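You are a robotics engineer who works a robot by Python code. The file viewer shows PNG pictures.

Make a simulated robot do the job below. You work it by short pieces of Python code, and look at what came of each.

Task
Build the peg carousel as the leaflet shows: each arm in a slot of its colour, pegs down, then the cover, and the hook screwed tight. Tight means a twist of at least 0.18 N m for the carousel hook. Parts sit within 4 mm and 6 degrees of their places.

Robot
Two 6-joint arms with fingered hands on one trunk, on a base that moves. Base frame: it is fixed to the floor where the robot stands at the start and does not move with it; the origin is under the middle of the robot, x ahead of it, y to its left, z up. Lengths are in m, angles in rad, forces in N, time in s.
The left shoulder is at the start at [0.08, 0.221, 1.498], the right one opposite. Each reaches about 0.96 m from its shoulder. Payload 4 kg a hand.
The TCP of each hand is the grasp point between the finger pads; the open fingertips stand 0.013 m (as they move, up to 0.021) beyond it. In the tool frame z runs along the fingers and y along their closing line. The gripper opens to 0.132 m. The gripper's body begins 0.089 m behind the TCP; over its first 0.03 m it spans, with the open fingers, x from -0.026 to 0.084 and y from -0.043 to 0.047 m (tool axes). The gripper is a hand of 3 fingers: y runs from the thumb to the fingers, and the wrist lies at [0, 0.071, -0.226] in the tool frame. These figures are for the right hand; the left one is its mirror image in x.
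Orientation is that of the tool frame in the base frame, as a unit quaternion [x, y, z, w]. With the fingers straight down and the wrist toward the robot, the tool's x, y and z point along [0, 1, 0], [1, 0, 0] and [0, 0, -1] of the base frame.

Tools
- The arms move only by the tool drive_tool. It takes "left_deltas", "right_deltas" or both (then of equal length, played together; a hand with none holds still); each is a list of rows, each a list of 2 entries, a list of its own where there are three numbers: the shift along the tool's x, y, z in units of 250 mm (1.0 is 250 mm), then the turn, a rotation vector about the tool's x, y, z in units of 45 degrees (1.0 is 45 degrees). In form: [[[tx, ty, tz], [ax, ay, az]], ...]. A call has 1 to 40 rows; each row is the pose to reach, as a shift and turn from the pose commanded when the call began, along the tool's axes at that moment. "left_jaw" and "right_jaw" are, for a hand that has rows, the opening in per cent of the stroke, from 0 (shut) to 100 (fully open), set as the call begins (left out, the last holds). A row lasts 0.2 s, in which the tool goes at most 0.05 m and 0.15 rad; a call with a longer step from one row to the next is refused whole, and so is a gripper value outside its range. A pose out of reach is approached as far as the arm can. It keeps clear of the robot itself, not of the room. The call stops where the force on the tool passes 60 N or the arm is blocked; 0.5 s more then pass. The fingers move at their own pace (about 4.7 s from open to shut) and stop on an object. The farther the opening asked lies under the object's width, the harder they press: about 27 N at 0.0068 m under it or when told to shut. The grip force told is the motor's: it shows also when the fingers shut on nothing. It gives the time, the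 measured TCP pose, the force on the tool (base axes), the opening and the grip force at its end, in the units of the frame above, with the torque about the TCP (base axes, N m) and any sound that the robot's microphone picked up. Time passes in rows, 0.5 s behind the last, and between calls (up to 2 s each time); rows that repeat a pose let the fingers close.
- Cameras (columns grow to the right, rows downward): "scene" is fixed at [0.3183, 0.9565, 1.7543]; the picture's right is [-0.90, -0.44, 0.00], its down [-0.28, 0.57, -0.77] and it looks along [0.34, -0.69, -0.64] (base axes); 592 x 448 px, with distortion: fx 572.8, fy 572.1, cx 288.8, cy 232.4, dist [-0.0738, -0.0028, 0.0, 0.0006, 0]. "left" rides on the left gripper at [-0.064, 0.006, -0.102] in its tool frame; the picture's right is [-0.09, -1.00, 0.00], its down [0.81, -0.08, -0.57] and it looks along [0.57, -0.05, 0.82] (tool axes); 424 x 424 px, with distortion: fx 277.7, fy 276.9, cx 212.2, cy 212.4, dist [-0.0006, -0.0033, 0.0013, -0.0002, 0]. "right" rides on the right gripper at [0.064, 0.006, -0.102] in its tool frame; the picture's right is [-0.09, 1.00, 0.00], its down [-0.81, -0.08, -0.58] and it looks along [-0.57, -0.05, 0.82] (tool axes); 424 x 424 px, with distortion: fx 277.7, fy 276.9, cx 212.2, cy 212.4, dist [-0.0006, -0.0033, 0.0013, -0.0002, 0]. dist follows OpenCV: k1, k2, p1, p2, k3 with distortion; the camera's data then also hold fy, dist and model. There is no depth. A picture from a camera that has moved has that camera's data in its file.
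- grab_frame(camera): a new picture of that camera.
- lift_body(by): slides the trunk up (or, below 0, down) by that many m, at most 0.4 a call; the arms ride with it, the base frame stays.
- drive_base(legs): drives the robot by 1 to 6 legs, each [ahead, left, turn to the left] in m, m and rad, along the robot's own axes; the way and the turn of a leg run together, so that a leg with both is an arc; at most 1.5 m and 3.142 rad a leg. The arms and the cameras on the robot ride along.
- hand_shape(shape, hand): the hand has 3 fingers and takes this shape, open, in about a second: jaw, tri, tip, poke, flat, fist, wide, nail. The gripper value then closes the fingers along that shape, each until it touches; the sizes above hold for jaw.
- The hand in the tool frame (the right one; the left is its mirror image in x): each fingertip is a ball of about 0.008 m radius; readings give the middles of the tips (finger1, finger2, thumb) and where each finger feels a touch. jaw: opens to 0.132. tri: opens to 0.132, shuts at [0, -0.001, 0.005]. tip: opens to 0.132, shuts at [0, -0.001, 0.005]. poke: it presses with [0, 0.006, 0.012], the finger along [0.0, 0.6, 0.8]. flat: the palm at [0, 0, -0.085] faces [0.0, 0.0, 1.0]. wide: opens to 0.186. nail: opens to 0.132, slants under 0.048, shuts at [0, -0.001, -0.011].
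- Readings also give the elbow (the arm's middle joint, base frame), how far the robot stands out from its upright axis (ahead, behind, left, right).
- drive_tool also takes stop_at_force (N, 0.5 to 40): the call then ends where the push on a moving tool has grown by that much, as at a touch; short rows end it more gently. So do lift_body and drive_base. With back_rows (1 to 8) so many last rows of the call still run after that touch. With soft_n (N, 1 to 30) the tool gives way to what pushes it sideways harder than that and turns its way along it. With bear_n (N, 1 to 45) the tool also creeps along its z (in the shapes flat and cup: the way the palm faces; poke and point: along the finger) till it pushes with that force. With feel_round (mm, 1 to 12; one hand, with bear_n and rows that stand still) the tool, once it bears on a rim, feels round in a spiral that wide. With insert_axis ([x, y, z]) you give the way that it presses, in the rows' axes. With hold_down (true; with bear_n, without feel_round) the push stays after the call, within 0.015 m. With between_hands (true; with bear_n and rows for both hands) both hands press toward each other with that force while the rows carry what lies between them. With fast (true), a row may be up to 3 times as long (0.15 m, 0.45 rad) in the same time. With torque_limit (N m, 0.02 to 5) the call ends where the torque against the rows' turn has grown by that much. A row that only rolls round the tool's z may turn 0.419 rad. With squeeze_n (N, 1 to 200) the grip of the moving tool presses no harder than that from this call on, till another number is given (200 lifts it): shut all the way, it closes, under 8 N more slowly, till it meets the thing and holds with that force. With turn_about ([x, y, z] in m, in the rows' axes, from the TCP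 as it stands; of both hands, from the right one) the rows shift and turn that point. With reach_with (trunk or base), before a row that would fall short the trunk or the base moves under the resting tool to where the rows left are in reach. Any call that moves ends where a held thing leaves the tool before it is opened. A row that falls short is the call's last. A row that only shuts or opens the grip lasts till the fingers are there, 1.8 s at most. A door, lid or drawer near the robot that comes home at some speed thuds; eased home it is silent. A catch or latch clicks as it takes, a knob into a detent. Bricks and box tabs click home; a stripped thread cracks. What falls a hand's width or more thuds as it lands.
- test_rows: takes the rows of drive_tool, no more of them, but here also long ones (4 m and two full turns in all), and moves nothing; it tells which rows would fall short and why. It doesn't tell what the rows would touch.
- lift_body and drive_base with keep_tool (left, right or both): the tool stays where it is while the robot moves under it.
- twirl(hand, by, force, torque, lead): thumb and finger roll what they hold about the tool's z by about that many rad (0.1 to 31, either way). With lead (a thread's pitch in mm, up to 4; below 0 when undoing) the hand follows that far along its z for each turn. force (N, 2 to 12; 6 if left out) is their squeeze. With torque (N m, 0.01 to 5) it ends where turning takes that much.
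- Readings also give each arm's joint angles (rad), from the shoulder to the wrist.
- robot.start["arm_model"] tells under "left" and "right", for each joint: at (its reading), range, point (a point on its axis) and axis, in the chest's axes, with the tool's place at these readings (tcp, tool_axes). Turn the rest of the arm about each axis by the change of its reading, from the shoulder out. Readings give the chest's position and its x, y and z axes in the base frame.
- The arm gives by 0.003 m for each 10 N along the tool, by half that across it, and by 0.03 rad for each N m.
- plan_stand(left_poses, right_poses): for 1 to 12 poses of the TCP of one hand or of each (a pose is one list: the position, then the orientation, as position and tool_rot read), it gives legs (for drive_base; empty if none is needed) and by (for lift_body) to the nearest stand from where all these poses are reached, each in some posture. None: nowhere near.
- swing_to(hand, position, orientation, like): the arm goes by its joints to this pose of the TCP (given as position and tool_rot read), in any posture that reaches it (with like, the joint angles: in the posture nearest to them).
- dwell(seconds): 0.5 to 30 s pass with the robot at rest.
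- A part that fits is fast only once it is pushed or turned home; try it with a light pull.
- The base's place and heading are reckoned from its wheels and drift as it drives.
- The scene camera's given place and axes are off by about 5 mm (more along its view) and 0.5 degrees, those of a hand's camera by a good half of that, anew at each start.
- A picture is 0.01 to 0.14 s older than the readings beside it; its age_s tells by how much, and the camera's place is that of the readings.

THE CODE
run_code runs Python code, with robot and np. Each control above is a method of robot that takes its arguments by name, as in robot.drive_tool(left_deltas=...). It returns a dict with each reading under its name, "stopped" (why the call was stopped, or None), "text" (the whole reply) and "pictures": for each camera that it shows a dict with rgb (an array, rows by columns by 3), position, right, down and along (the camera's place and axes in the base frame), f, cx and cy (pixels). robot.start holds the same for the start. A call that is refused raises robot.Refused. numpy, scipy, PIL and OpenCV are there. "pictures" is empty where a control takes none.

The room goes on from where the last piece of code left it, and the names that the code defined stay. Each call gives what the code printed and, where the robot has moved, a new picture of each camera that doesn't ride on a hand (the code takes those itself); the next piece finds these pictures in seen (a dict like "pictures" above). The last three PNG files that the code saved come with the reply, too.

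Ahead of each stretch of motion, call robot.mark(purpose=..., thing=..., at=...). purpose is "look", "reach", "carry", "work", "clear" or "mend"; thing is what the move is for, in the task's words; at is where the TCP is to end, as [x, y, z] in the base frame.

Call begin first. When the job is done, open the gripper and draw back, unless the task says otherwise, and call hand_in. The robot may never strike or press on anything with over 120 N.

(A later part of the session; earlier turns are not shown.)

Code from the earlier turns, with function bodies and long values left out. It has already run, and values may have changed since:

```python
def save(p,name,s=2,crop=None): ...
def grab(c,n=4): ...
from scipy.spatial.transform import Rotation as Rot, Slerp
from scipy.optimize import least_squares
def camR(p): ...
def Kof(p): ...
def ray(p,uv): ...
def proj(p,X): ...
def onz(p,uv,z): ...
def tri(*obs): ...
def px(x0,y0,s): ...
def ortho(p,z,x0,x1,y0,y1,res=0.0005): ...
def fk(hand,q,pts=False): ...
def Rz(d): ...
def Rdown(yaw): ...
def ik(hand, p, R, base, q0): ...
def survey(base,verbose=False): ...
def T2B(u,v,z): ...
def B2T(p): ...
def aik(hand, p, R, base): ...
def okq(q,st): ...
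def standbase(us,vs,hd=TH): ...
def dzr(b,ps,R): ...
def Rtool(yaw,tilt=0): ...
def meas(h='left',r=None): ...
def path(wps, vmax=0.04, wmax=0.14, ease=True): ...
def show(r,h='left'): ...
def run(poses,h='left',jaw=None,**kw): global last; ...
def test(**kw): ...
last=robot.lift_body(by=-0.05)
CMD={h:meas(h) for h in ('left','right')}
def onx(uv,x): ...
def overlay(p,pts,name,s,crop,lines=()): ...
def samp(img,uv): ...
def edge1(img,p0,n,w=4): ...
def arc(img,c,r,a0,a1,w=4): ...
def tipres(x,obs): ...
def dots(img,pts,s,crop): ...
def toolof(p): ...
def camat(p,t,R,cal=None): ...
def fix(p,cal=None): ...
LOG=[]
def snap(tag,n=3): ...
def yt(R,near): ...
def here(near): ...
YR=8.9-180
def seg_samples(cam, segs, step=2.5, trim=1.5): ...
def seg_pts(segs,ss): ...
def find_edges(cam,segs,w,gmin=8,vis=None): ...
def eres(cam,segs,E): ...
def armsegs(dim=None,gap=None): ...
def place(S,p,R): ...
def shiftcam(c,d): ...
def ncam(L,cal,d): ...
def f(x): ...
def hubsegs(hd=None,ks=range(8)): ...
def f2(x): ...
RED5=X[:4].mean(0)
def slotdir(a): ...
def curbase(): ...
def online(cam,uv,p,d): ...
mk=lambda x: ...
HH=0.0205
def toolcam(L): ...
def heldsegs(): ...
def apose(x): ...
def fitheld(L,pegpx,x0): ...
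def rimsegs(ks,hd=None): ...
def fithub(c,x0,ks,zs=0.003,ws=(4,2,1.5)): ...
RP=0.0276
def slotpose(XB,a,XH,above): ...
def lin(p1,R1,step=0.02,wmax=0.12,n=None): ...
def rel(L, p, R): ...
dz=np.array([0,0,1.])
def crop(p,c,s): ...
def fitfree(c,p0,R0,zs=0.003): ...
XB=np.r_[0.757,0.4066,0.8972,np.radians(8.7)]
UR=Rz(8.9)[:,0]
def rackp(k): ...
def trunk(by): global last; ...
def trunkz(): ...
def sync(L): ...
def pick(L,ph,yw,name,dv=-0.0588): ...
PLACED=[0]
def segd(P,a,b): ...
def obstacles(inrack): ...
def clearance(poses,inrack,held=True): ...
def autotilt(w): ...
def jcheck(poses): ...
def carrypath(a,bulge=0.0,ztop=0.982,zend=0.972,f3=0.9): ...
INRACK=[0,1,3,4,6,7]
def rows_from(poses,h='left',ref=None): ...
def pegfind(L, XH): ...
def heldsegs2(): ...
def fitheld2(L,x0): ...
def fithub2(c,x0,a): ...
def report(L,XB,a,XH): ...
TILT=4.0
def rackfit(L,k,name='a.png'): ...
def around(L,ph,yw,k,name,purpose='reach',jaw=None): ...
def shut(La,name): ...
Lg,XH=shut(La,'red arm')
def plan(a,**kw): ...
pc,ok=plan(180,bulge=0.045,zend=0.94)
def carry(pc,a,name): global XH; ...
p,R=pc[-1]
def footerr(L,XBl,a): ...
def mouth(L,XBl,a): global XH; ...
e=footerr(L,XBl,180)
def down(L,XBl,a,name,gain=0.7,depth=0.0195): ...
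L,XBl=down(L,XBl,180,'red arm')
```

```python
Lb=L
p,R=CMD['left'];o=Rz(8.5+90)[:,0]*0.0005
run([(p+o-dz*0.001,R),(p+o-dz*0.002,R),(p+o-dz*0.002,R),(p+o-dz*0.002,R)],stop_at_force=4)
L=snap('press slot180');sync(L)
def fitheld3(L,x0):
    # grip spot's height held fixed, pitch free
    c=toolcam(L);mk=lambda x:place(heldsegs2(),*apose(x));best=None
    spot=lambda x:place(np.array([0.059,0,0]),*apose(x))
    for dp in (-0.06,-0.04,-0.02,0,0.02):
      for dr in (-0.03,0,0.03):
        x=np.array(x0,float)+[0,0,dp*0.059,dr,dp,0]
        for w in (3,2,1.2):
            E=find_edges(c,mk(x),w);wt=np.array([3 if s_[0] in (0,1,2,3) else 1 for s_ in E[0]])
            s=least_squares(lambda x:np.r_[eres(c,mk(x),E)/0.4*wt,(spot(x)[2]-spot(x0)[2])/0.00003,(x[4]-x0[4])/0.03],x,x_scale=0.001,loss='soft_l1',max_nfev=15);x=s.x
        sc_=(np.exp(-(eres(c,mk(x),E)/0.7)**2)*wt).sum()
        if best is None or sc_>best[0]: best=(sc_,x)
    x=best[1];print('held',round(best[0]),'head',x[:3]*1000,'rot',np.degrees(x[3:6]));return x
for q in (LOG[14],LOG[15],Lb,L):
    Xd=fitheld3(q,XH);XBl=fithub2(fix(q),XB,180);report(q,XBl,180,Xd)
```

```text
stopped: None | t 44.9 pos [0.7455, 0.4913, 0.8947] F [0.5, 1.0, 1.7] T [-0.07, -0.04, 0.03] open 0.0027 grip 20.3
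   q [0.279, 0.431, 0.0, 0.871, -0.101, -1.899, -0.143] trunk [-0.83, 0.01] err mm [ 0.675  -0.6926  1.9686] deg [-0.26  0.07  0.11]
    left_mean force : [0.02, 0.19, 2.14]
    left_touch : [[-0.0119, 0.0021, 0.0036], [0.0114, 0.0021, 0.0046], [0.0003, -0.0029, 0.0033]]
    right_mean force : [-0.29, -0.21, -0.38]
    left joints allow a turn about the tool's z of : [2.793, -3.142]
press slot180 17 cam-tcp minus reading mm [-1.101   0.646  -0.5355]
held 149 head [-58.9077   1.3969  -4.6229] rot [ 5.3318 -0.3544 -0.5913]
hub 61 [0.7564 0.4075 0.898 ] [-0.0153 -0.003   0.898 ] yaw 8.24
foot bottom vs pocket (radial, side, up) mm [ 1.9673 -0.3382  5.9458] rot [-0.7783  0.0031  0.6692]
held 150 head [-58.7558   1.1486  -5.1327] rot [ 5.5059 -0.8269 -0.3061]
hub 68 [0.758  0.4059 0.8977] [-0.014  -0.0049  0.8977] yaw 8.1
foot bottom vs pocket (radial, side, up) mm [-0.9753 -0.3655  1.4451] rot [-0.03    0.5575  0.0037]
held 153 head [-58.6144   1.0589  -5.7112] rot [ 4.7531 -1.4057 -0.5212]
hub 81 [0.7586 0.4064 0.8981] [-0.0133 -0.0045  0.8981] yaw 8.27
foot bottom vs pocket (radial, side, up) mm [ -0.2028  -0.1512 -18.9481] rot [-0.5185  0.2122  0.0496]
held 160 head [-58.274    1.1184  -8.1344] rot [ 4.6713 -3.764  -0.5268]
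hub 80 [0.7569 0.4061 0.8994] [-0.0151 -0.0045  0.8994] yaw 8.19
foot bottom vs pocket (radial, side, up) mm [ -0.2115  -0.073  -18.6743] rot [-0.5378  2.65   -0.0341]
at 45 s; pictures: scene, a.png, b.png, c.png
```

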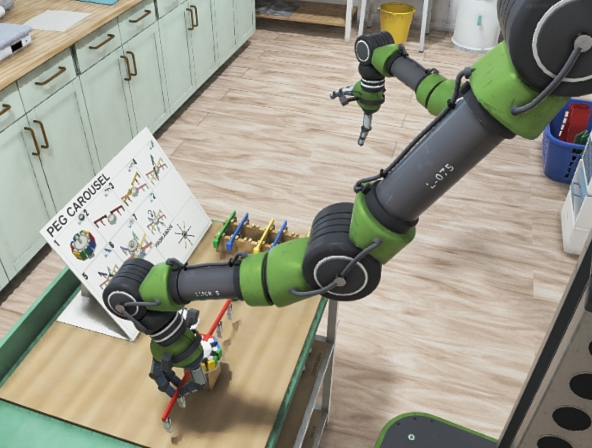

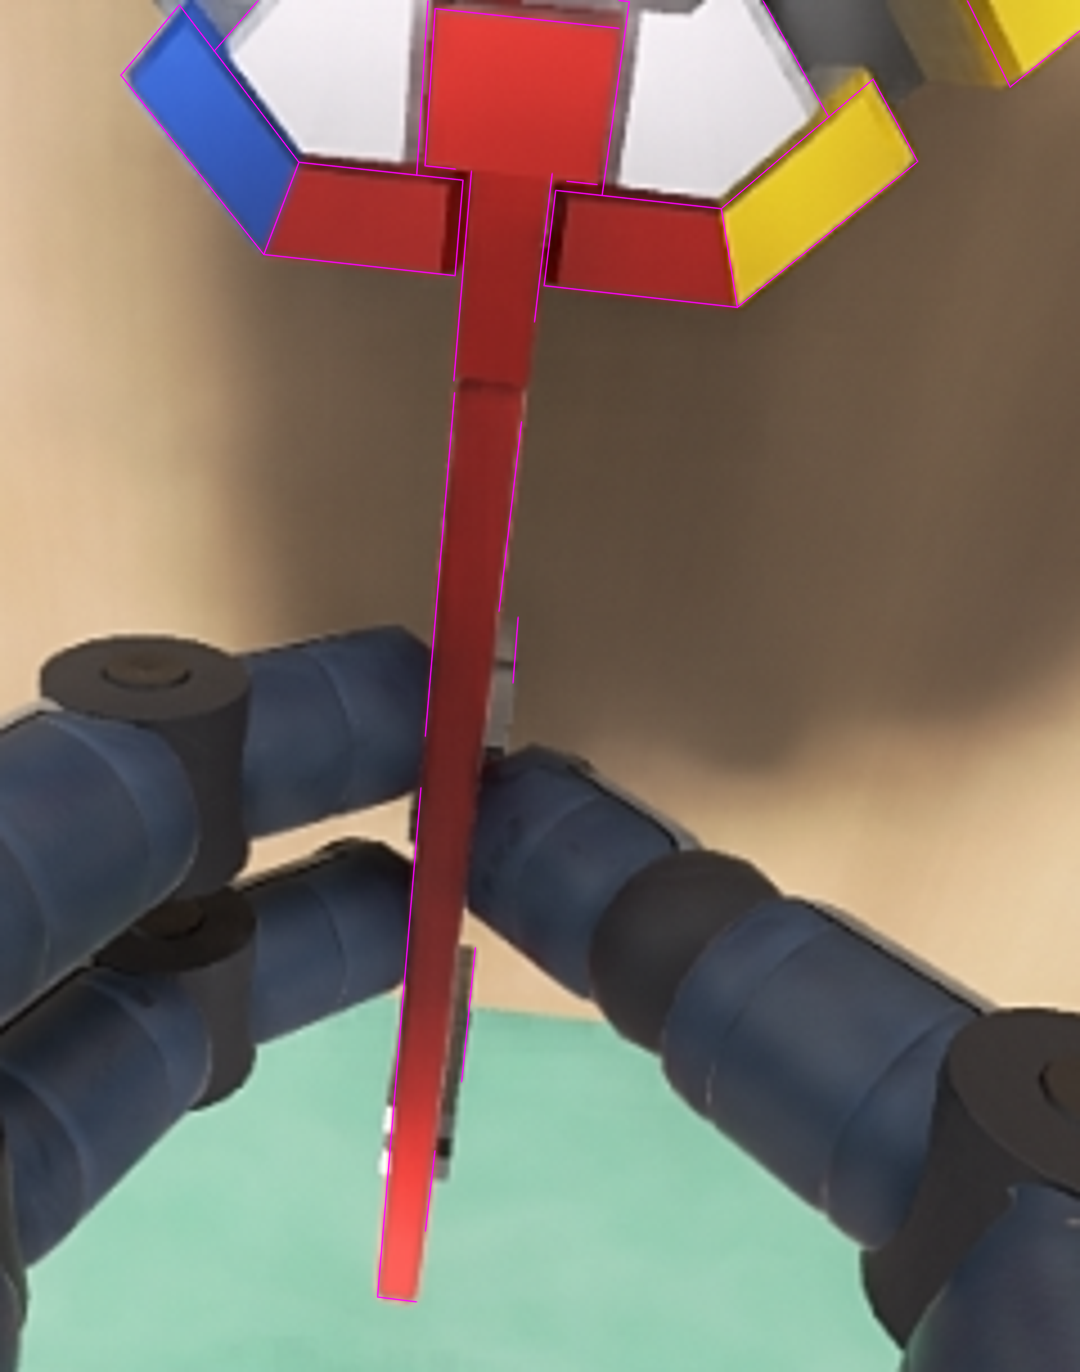

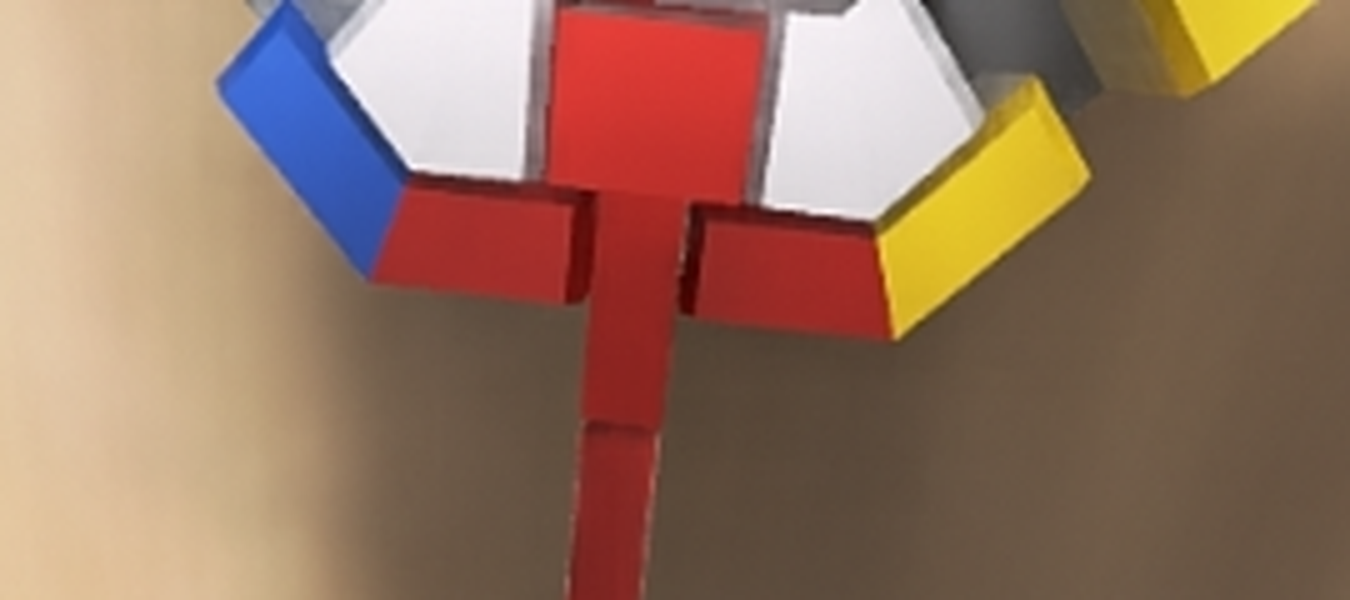

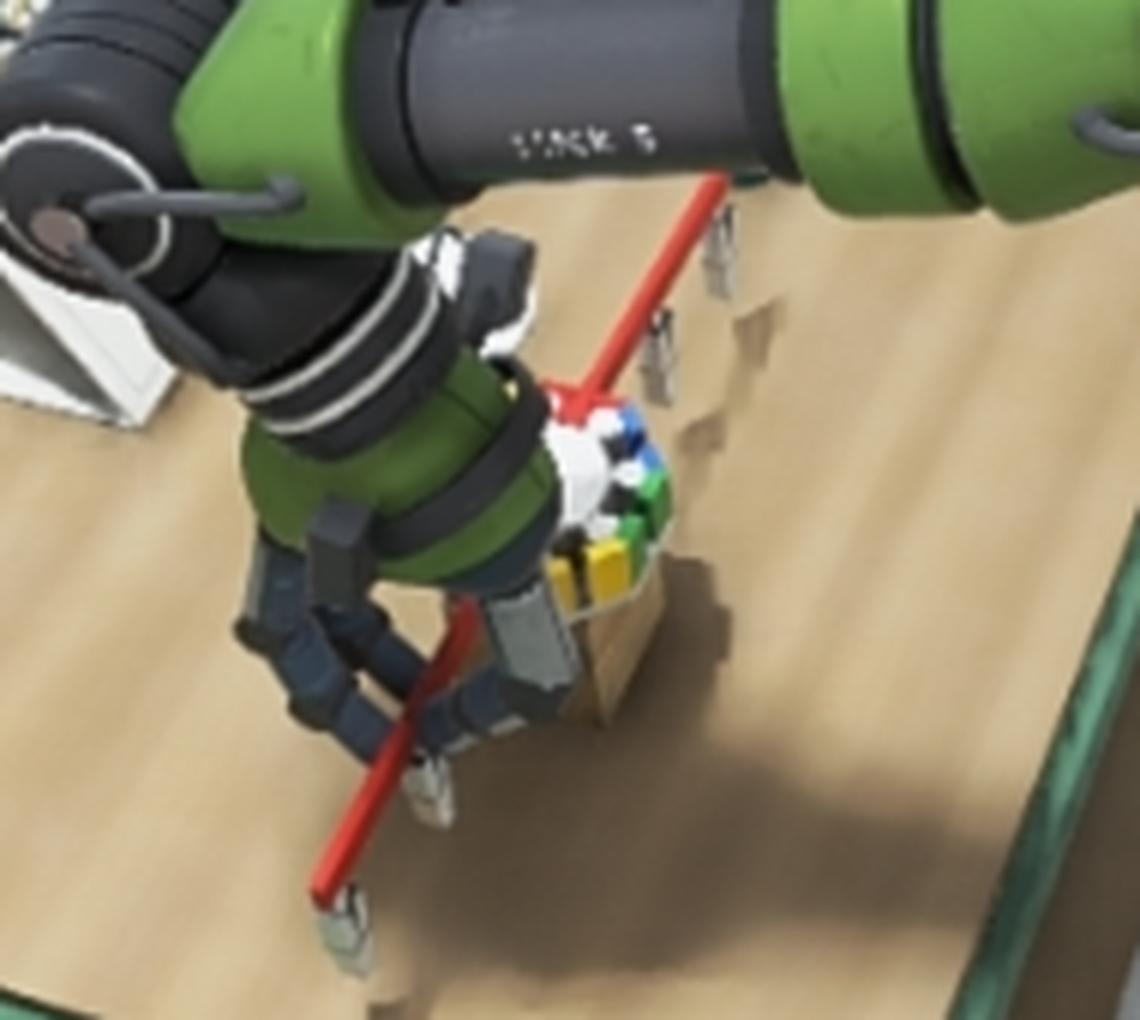

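```python
XB=np.r_[0.7572,0.4064,0.8978,np.radians(8.3)]
def release(name,a):
    p,R=CMD['left']
    robot.mark(purpose='clear',thing=name,at=(p+dz*0.002).tolist())
    run([(p+dz*0.002,R)],jaw=9.5)
    L=snap(f'released slot{a}');sync(L)
    if a not in PLACED: PLACED.append(a)
    return L
def backpath(a,k,bulge=0.0,ztop=0.958,zup=0.925):
    g=RED5+UR*0.034*(k-5)+Rz(8.9)@np.array([0,-0.0594,0.020]);h=here(YR+a);h3=np.array(h[:3])
    def mid(f,fy,z,b): p=h3+(g-h3)*f+UR*b;return autotilt([p[0],p[1],z,h[3]+(YR-h[3])*fy,h[4]+(TILT-h[4])*f])
    W=[h,mid(0,0,zup,0),mid(0.12,0.12,ztop-0.004,0.5*bulge),mid(0.3,0.32,ztop,bulge),mid(0.55,0.6,ztop-0.005,bulge),mid(0.9,0.92,0.93,0.1*bulge),[*g,YR,TILT]]
    P=path(W,vmax=0.045,wmax=0.143);jcheck(P);tt=test(left_deltas=rows_from(P[:40]));print(clearance(P[1:-2],INRACK,False),tt)
    return P,tt.strip()=='every row is in reach'
def goto_rack(P,k,name):
    robot.mark(purpose='reach',thing=name,at=(P[-1][0]-dz*0.023).tolist())
    for P_ in ([P] if len(P)<=40 else [P[:len(P)-12],P[len(P)-12:]]):
        r=run(P_);assert r['stopped'] is None
    L=snap('hover '+name);sync(L);ph,yw=rackfit(L,k)
    assert last['left_opening']>0.010 and np.abs(L['spot'][:2]).max()<0.006 and abs(L['spot'][2]-0.02)<0.004
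    return around(L,ph,yw,k,name)
TILT=3.6
Lr=release('red arm',180)
pb,ok=backpath(180,1,bulge=0.02,zup=0.92)
if ok:
    La,ph,yw=goto_rack(pb,1,'yellow arm')
    save(La['S'],'c.png',6,(110,270,300,440))
```

```text
stopped: None | t 45.7 pos [0.7459, 0.4913, 0.8948] F [0.1, 1.0, 0.2] T [0.04, 0.03, -0.01] open 0.0094 grip 0.0
   q [0.276, 0.429, 0.0, 0.878, -0.103, -1.906, -0.141] trunk [-0.83, 0.01] err mm [ 1.4505 -0.323  -1.1322] deg [-0.06 -0.02 -0.08]
    left joints allow a turn about the tool's z of : [2.793, -3.142]
released slot180 18 cam-tcp minus reading mm [-1.2255  0.4567 -0.356 ]
rows 25 q5 min -1.965 q6 -1.97 -0.17 stretch left 0.0417
{'stud': 0.012, 'arm0': 0.042, 'arm180': 0.025, 'rack0': 0.035, 'rack1': 0.03, 'rack3': 0.048, 'rack4': 0.071, 'rack6': 0.127, 'rack7': 0.158, 'hook': 0.061} every row is in reach
stopped: None | t 51.8 pos [0.7212, 0.0077, 0.8976] F [-0.1, 0.7, -0.2] T [0.01, 0.0, -0.01] open 0.0127 grip 0.1
   q [-0.775, 0.4, 0.0, 0.93, -0.6, -1.004, -1.969] trunk [-0.83, 0.01] err mm [-1.5238 -1.025  -0.0315] deg [ 0.1   0.15 -0.06]
    left joints allow a turn about the tool's z of : [0.698, -0.698]
hover yellow arm 19 cam-tcp minus reading mm [-1.0762  0.5732 -0.6503]
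rack fit 198 off mm [-0.859   0.1506 -0.6732] yaw 8.93 grip spot in tool [-0.7668 -3.1544 19.8247]
stopped: None | t 53.0 pos [0.7245, 0.0106, 0.8744] F [0.6, -0.3, 0.3] T [0.01, -0.03, 0.04] open 0.0127 grip 0.0
   q [-0.768, 0.447, 0.0, 0.784, -0.639, -0.916, -1.902] trunk [-0.83, 0.01] err mm [2.6489 1.3469 0.8123] deg [0.02 0.19 0.17]
    left joints allow a turn about the tool's z of : [0.698, -0.524]
around yellow arm 20 cam-tcp minus reading mm [-1.1422 -0.5739 -0.4472]
rack fit 228 off mm [-0.7484  0.0474 -0.6841] yaw 8.9 grip spot in tool [ 0.5394  1.7744 -2.8837]
at 53 s; pictures: scene, a.png, c.png
```

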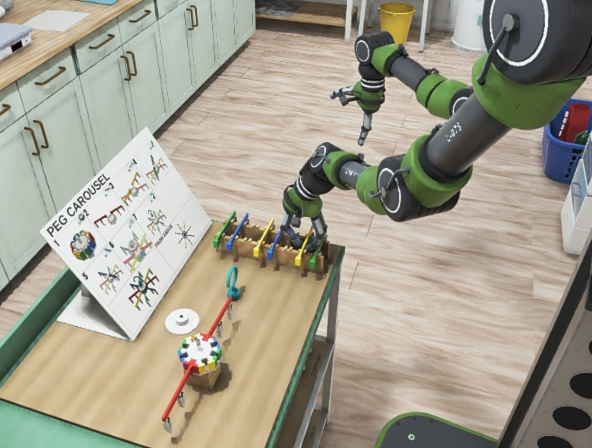

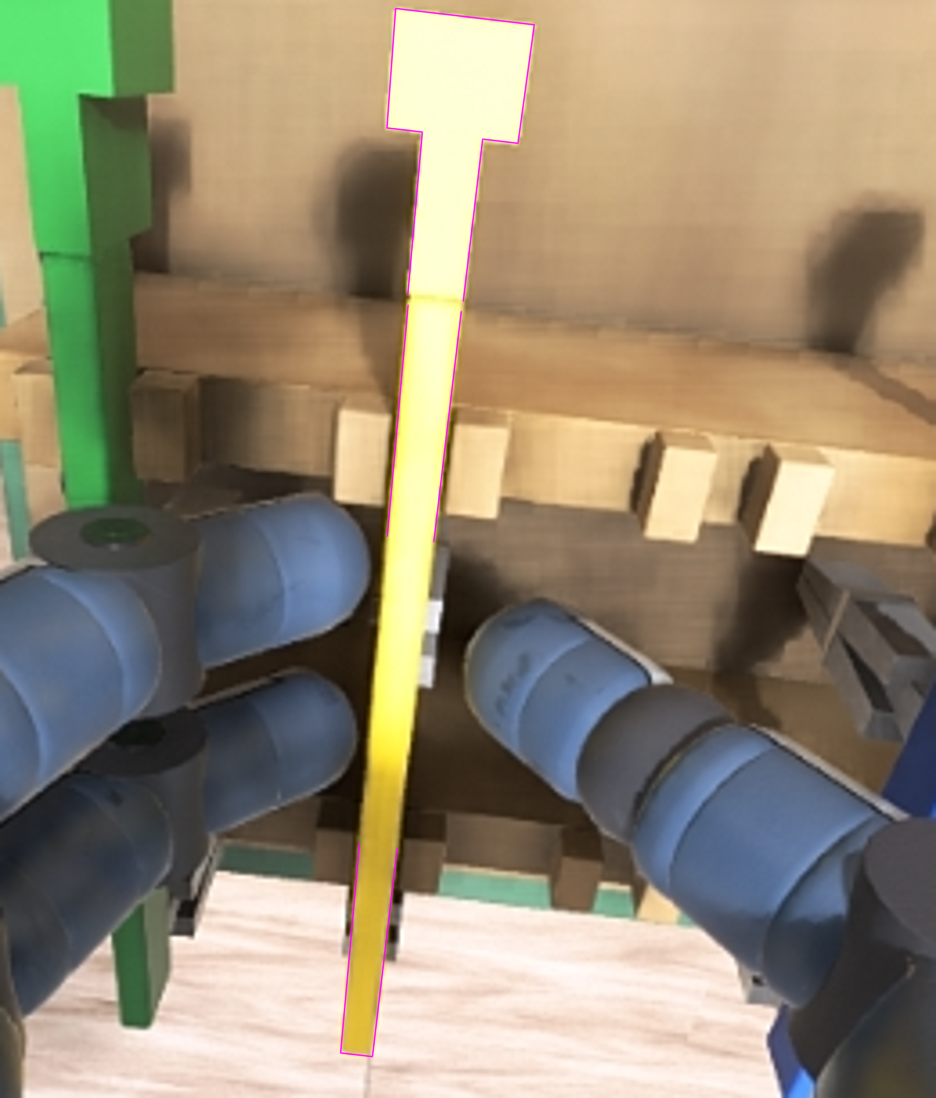

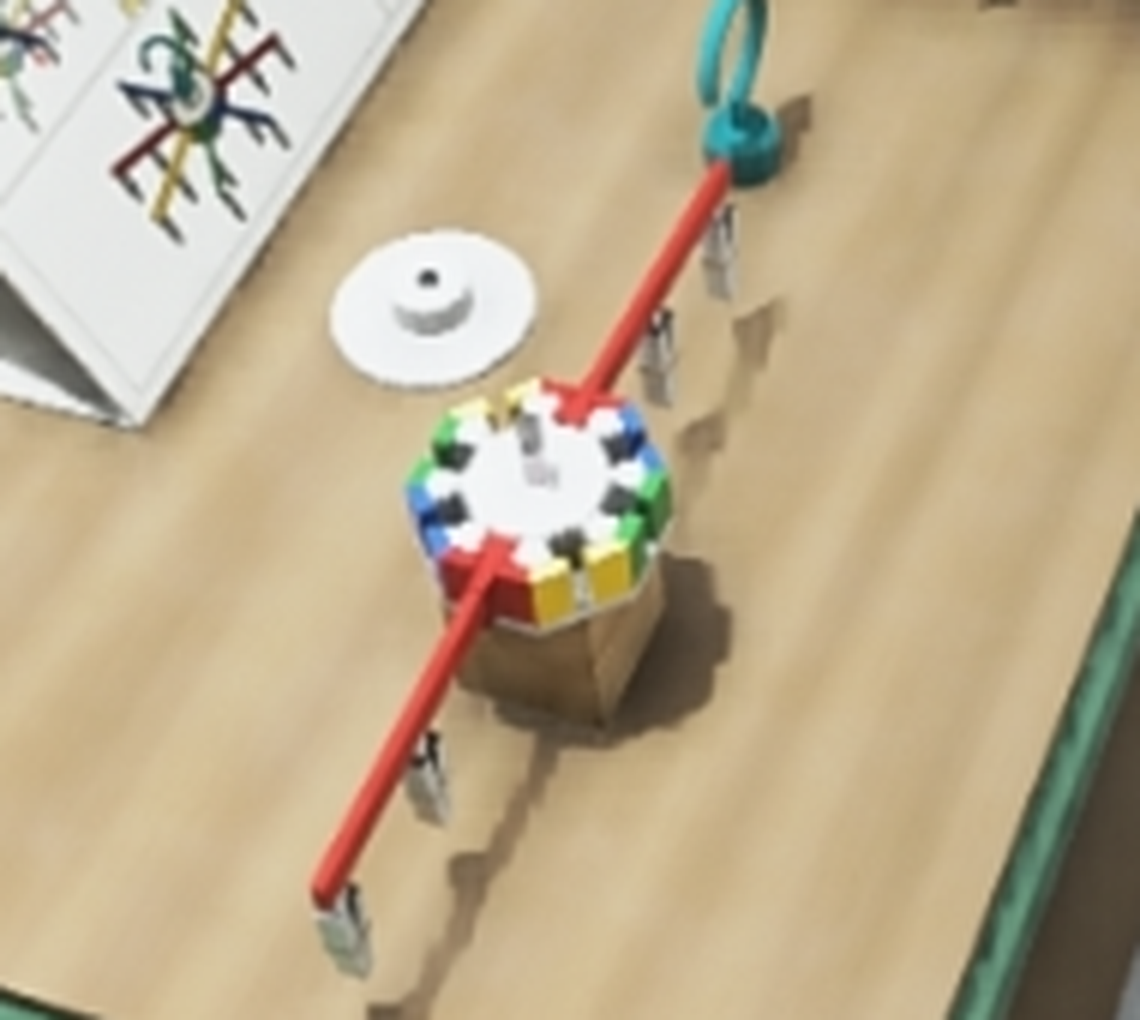

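```python
def sync(L,gain=0.4):
    t,R=toolof(L);p,Rm=meas();pc_,Rc=CMD['left'];L['tcp']=(t+p+[-0.0007,0,-0.0007])/2
    CMD['left']=(pc_+gain*(L['tcp']-pc_),Rot.from_matrix([R,Rm,Rc,Rc]).mean().as_matrix());L['cmd']=CMD['left']
def rel(L,p,R): return p+L['tcp']-toolof(L)[0],R
XH0=np.array([-0.0587,0.0008,-0.0042,np.radians(5.5),np.radians(-0.4),0.0])
def shut(La,name):
    p,R=CMD['left'];p=p+R@np.array([0,np.clip(0.8*(La['spot'][1]-0.0003),-0.0015,0.0015),max(0,La['spot'][2]+0.0028)])
    run([(p,R)]*3,jaw=0,squeeze_n=20);print(last['left_fingertips'])
    x0=XH0.copy();x0[0]=-0.0588+La['spot'][0];x0[2]=min(La['spot'][2],-0.0025)-0.001
    Lg=snap('grip '+name);sync(Lg);XH=fitheld2(Lg,x0);t,R=toolof(Lg);pa,Ra=apose(XH)
    overlay(fix(Lg),[],'b.png',3.6,(100,0,360,305),place(heldsegs2(),t+R@pa,R@Ra));return Lg,XH
def carrypath(a,bulge=0.0,ztop=0.982,zend=0.972,f3=0.9,fy=(0.1,0.42,0.7,0.9)):
    g,Rg=slotpose(XB,a,XH,0.0065);ye,te=yt(Rg,YR+a);h=here(YR);h3=np.array(h[:3])
    def mid(f,fy,z,b): p=h3+(g-h3)*f+UR*b;return autotilt([p[0],p[1],z,h[3]+(ye-h[3])*fy,h[4]+(te-h[4])*min(1,f+0.3)])
    ex=0
    while aik('left',g,Rtool(ye,te+ex),curbase())[0][5]<-1.99: ex+=0.25
    W=[h,[*h3[:2],0.946,h[3],h[4]+1],mid(0.17,fy[0],ztop,0.3*bulge),mid(0.5,fy[1],ztop,bulge),mid(0.75,fy[2],ztop,bulge),mid(f3,fy[3],ztop-0.003,0.5*bulge),mid(1,1,zend,0),[*g,ye,te+ex]]
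    print('tilts',[round(float(w[4]),1) for w in W],'extra',ex)
    P=path(W,vmax=0.04,wmax=0.143);P[-1]=(g,Rg@Rot.from_euler('x',-ex,degrees=True).as_matrix());return P
Lg,XH=shut(La,'yellow arm');INRACK=[0,3,4,6,7]
pc,ok=plan(225,bulge=0.0,zend=0.945,fy=(0.15,0.5,0.78,0.94))
pc2,ok2=plan(225,bulge=0.0,zend=0.94,ztop=0.972,fy=(0.2,0.65,0.9,0.98))
```

```text
stopped: None | t 54.1 pos [0.7246, 0.0101, 0.8753] F [-0.4, -0.2, -0.8] T [-0.01, -0.01, 0.01] open 0.0 grip 19.0
   q [-0.77, 0.445, 0.0, 0.785, -0.639, -0.918, -1.902] trunk [-0.83, 0.01] err mm [ 2.3339 -0.0302  1.5489] deg [ 0.03  0.03 -0.09]
    left_mean force : [-0.17, -0.06, 0.51]
    left_touch : [[-0.0121, 0.0041, 0.0049], [0.0112, 0.0031, 0.0049], [0.0005, -0.0025, 0.0044]]
    right_mean force : [-0.14, 0.32, 0.36]
    left joints allow a turn about the tool's z of : [0.698, -0.524]
[[-0.0123, 0.0088, 0.0047], [0.0124, 0.0081, 0.0058], [0.0008, -0.0079, 0.004]]
grip yellow arm 21 cam-tcp minus reading mm [-0.4261 -0.585  -1.4244]
held 192 head [-57.8657   2.047   -5.2681] rot [ 3.9474 -0.9685 -0.986 ]
tilts [3.7, 4.7, 3.8, 20.9, 26.9, 24.4, 15.4, 5.9] extra 2.0
rows 34 q5 min -1.993 q6 -2.07 0.68 stretch left 0.0303
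{'stud': 0.022, 'arm0': 0.026, 'arm180': 0.026, 'rack0': 0.014, 'rack3': 0.041, 'rack4': 0.061, 'rack6': 0.118, 'rack7': 0.149, 'hook': 0.052} every row is in reach
tilts [3.7, 4.7, 3.8, 24.9, 22.9, 19.9, 14.4, 5.9] extra 2.0
rows 35 q5 min -1.993 q6 -2.06 0.74 stretch left 0.0303
{'stud': 0.019, 'arm0': 0.023, 'arm180': 0.026, 'rack0': 0.014, 'rack3': 0.03, 'rack4': 0.05, 'rack6': 0.11, 'rack7': 0.142, 'hook': 0.047} every row is in reach
at 54 s; pictures: scene, b.png
```

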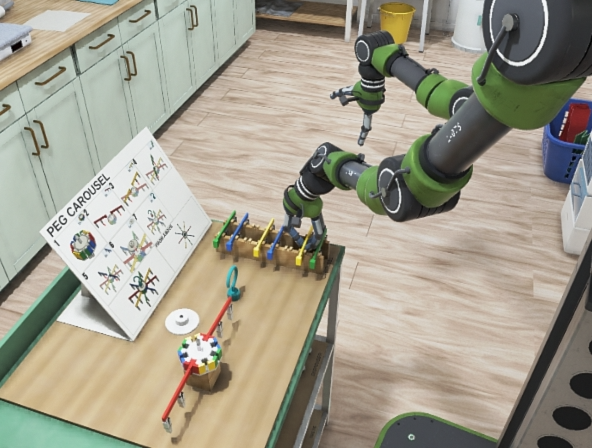

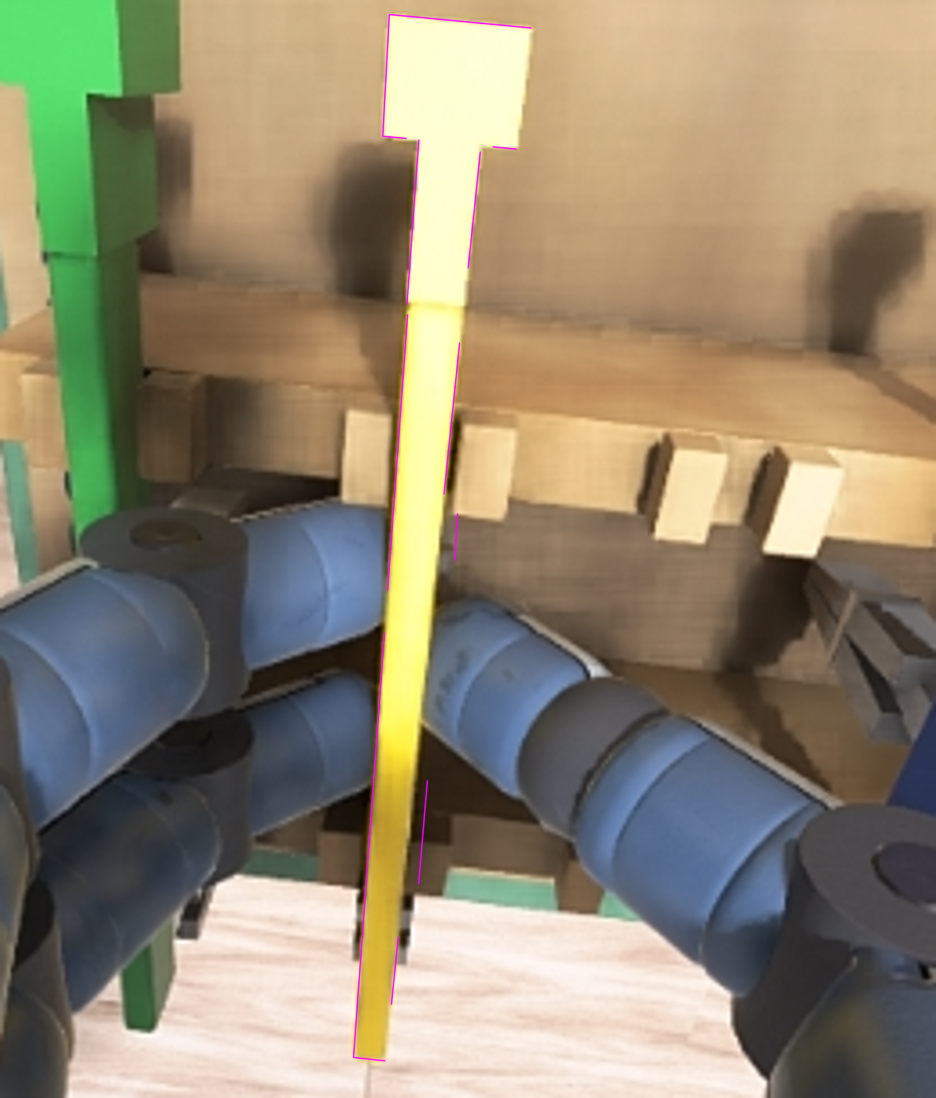

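```python
def lean(p,R):
    pa,Ra=apose(XH);fb=pa+Ra@np.array([0,0,-HH]);w=p+R@fb
    for i in range(20):
        if aik('left',p,R,curbase())[0][5]>-1.99: break
        R=R@Rot.from_euler('x',-0.25,degrees=True).as_matrix();p=w-R@fb
    return p,R
def carry(pc,a,name):
    global XH
    robot.mark(purpose='carry',thing=name,at=(pc[-1][0]-dz*0.025).tolist())
    for P_ in ([pc] if len(pc)<=40 else [pc[:len(pc)-12],pc[len(pc)-12:]]):
        r=run(P_);assert r['stopped'] is None
    L=snap(f'hover slot{a}');sync(L)
    XH=fitheld3(L,XH);XBl=fithub2(fix(L),XB,a);report(L,XBl,a,XH);return L,XBl
def mouth(L,XBl,a):
    global XH
    g,Rg=rel(L,*slotpose(XBl,a,XH,0.0025))
    run([lean(g+dz*0.001,Rg),lean(g,Rg)])
    L=snap(f'mouth slot{a}');sync(L,0.6);XH=fitheld3(L,XH);XBl=fithub2(fix(L),XB,a);report(L,XBl,a,XH);return L,XBl
def down(L,XBl,a,name,depth=0.0203):
    e=footerr(L,XBl,a)
    g,Rg=rel(L,*slotpose(XBl,a,XH,0.0))
    robot.mark(purpose='work',thing=name,at=(g-dz*depth).tolist())
    ds=[-min(e[2],0.004)]+[d for d in (-0.0015,0.001,0.005,0.0095,0.014,0.017,0.019) if d>-e[2]+0.001]+[depth]
    run([lean(g-dz*d,Rg) for d in ds],stop_at_force=3)
    L=snap(f'down slot{a}');sync(L);Xd=fitheld3(L,XH);XBl=fithub2(fix(L),XB,a);report(L,XBl,a,Xd);return L,XBl
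L,XBl=carry(pc,225,'yellow arm')
```

```text
stopped: None | t 61.5 pos [0.69, 0.459, 0.9222] F [-0.4, 0.3, -0.4] T [-0.02, 0.01, -0.02] open 0.0007 grip 20.4
   q [0.319, 0.166, 0.0, 1.342, 0.335, -1.997, 0.656] trunk [-0.83, 0.01] err mm [1.8374 2.0356 1.7839] deg [ 0.15 -0.35 -0.2 ]
    left_touch : [[-0.0115, 0.0022, 0.0037], [0.0114, 0.0026, 0.0047], [0.0004, -0.0025, 0.0035]]
    left joints allow a turn about the tool's z of : [0.0, -2.269]
hover slot225 22 cam-tcp minus reading mm [-0.6476 -1.2187 -0.0375]
held 171 head [-57.8672   1.9418  -4.9441] rot [ 4.607  -0.6412 -0.7   ]
hub 58 [0.7572 0.4059 0.8988] [-0.0148 -0.0048  0.8988] yaw 8.24
foot bottom vs pocket (radial, side, up) mm [-0.1157 -1.9623  7.1258] rot [-1.6965 -0.1957 -0.343 ]
at 61 s; pictures: scene, a.png, b.png, c.png
```

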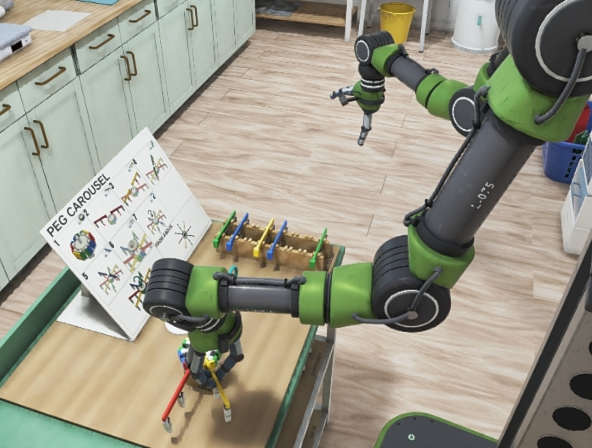

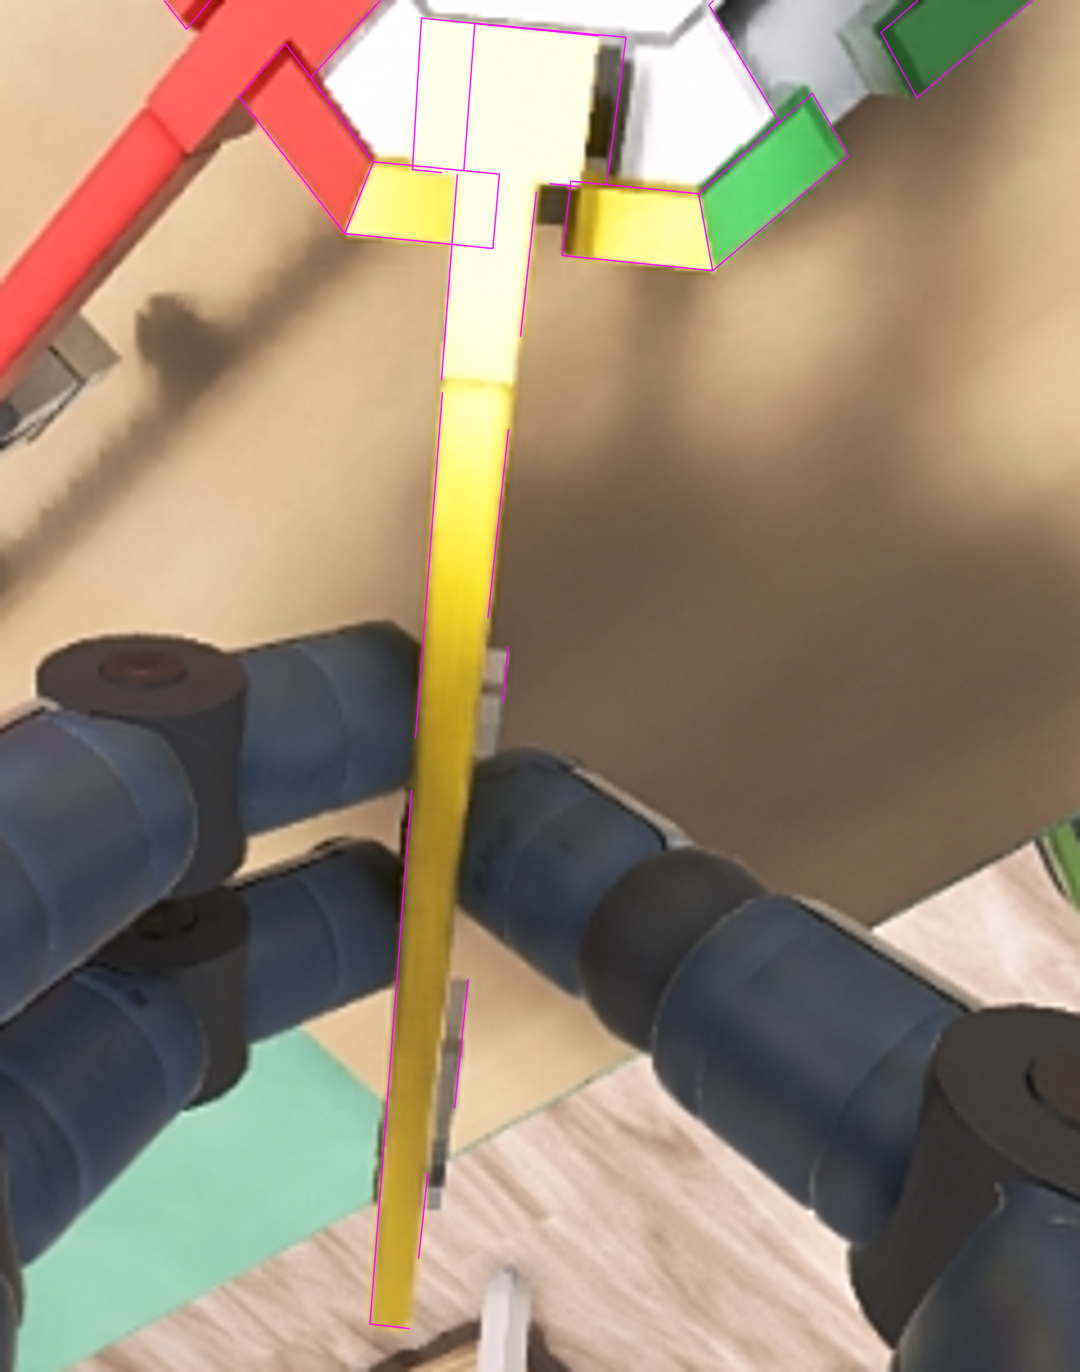

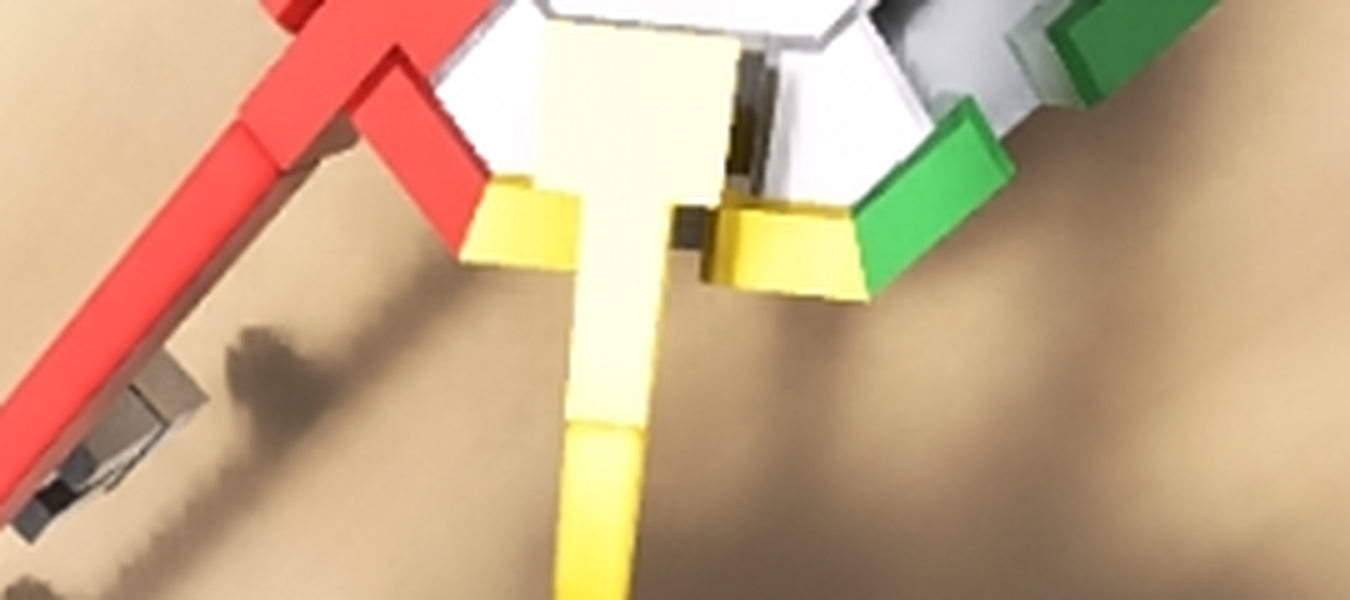

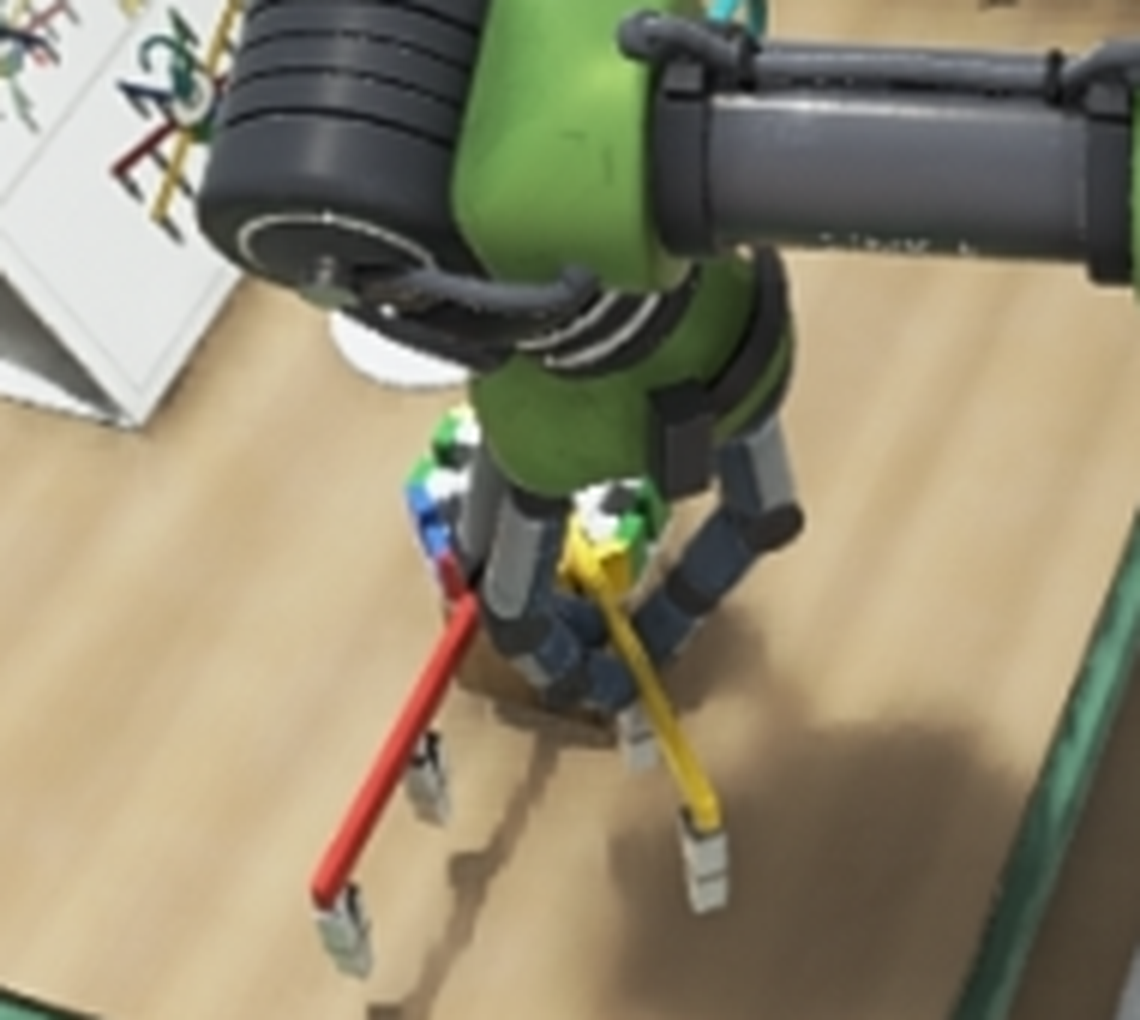

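```python
def insert(L,XBl,a,name):
    L,XBl=mouth(L,XBl,a);e=footerr(L,XBl,a)
    if np.abs(e[:2]).max()<0.0015: L,XBl=down(L,XBl,a,name)
    else: print('NOT lined up')
    return L,XBl
L,XBl=insert(L,XBl,225,'yellow arm')
```

```text
stopped: None | t 62.8 pos [0.689, 0.4563, 0.9171] F [-0.3, 0.5, -0.2] T [0.0, -0.01, 0.0] open 0.0007 grip 20.5
   q [0.326, 0.178, 0.0, 1.309, 0.347, -1.997, 0.646] trunk [-0.83, 0.01] err mm [ 0.9425 -0.6703  0.0719] deg [-0.02 -0.09 -0.28]
    left_touch : [[-0.0124, 0.002, 0.0037], [0.0111, 0.0029, 0.0052], [-0.0002, -0.0018, 0.0035]]
    left joints allow a turn about the tool's z of : [0.0, -2.269]
mouth slot225 23 cam-tcp minus reading mm [-0.7189  0.5318 -0.6344]
held 171 head [-57.8864   1.9507  -4.8232] rot [ 4.594  -0.5079 -0.7186]
hub 63 [0.7573 0.4056 0.8975] [-0.0148 -0.0051  0.8975] yaw 8.36
foot bottom vs pocket (radial, side, up) mm [ 0.3931 -0.4206  2.847 ] rot [-0.3575 -0.0821 -0.4624]
stopped: stopped in row 6 (left hand): the force on the tool changed by as much as was asked; the commanded pose now lies on the row's line, as far along as the tool got | t 64.5 pos [0.6893, 0.4544, 0.9103] F [-0.5, 0.4, -0.9] T [0.03, 0.03, 0.01] open 0.0008 grip 20.2
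   q [0.325, 0.18, 0.0, 1.29, 0.351, -1.977, 0.653] trunk [-0.831, 0.009] err mm [0. 0. 0.] deg [0. 0. 0.]
    left_touch : [[-0.0116, 0.0033, 0.0037], [0.0114, 0.0033, 0.0051], [-0.0004, -0.002, 0.0038]]
    left joints allow a turn about the tool's z of : [0.0, -2.269]
    stopped in row 6 (left hand) : the force on the tool changed by as much as was asked; the commanded pose now lies on the row's line, as far along as the tool got
down slot225 24 cam-tcp minus reading mm [-0.1391  1.0577  0.7672]
held 183 head [-57.8433   2.1569  -3.9168] rot [ 4.1989  0.3766 -1.1196]
hub 66 [0.7587 0.4063 0.8988] [-0.0132 -0.0046  0.8988] yaw 8.94
foot bottom vs pocket (radial, side, up) mm [-0.0371  0.333  -4.8958] rot [-0.7613 -1.0334 -0.0811]
at 64 s; pictures: scene, a.png, b.png, c.png
```

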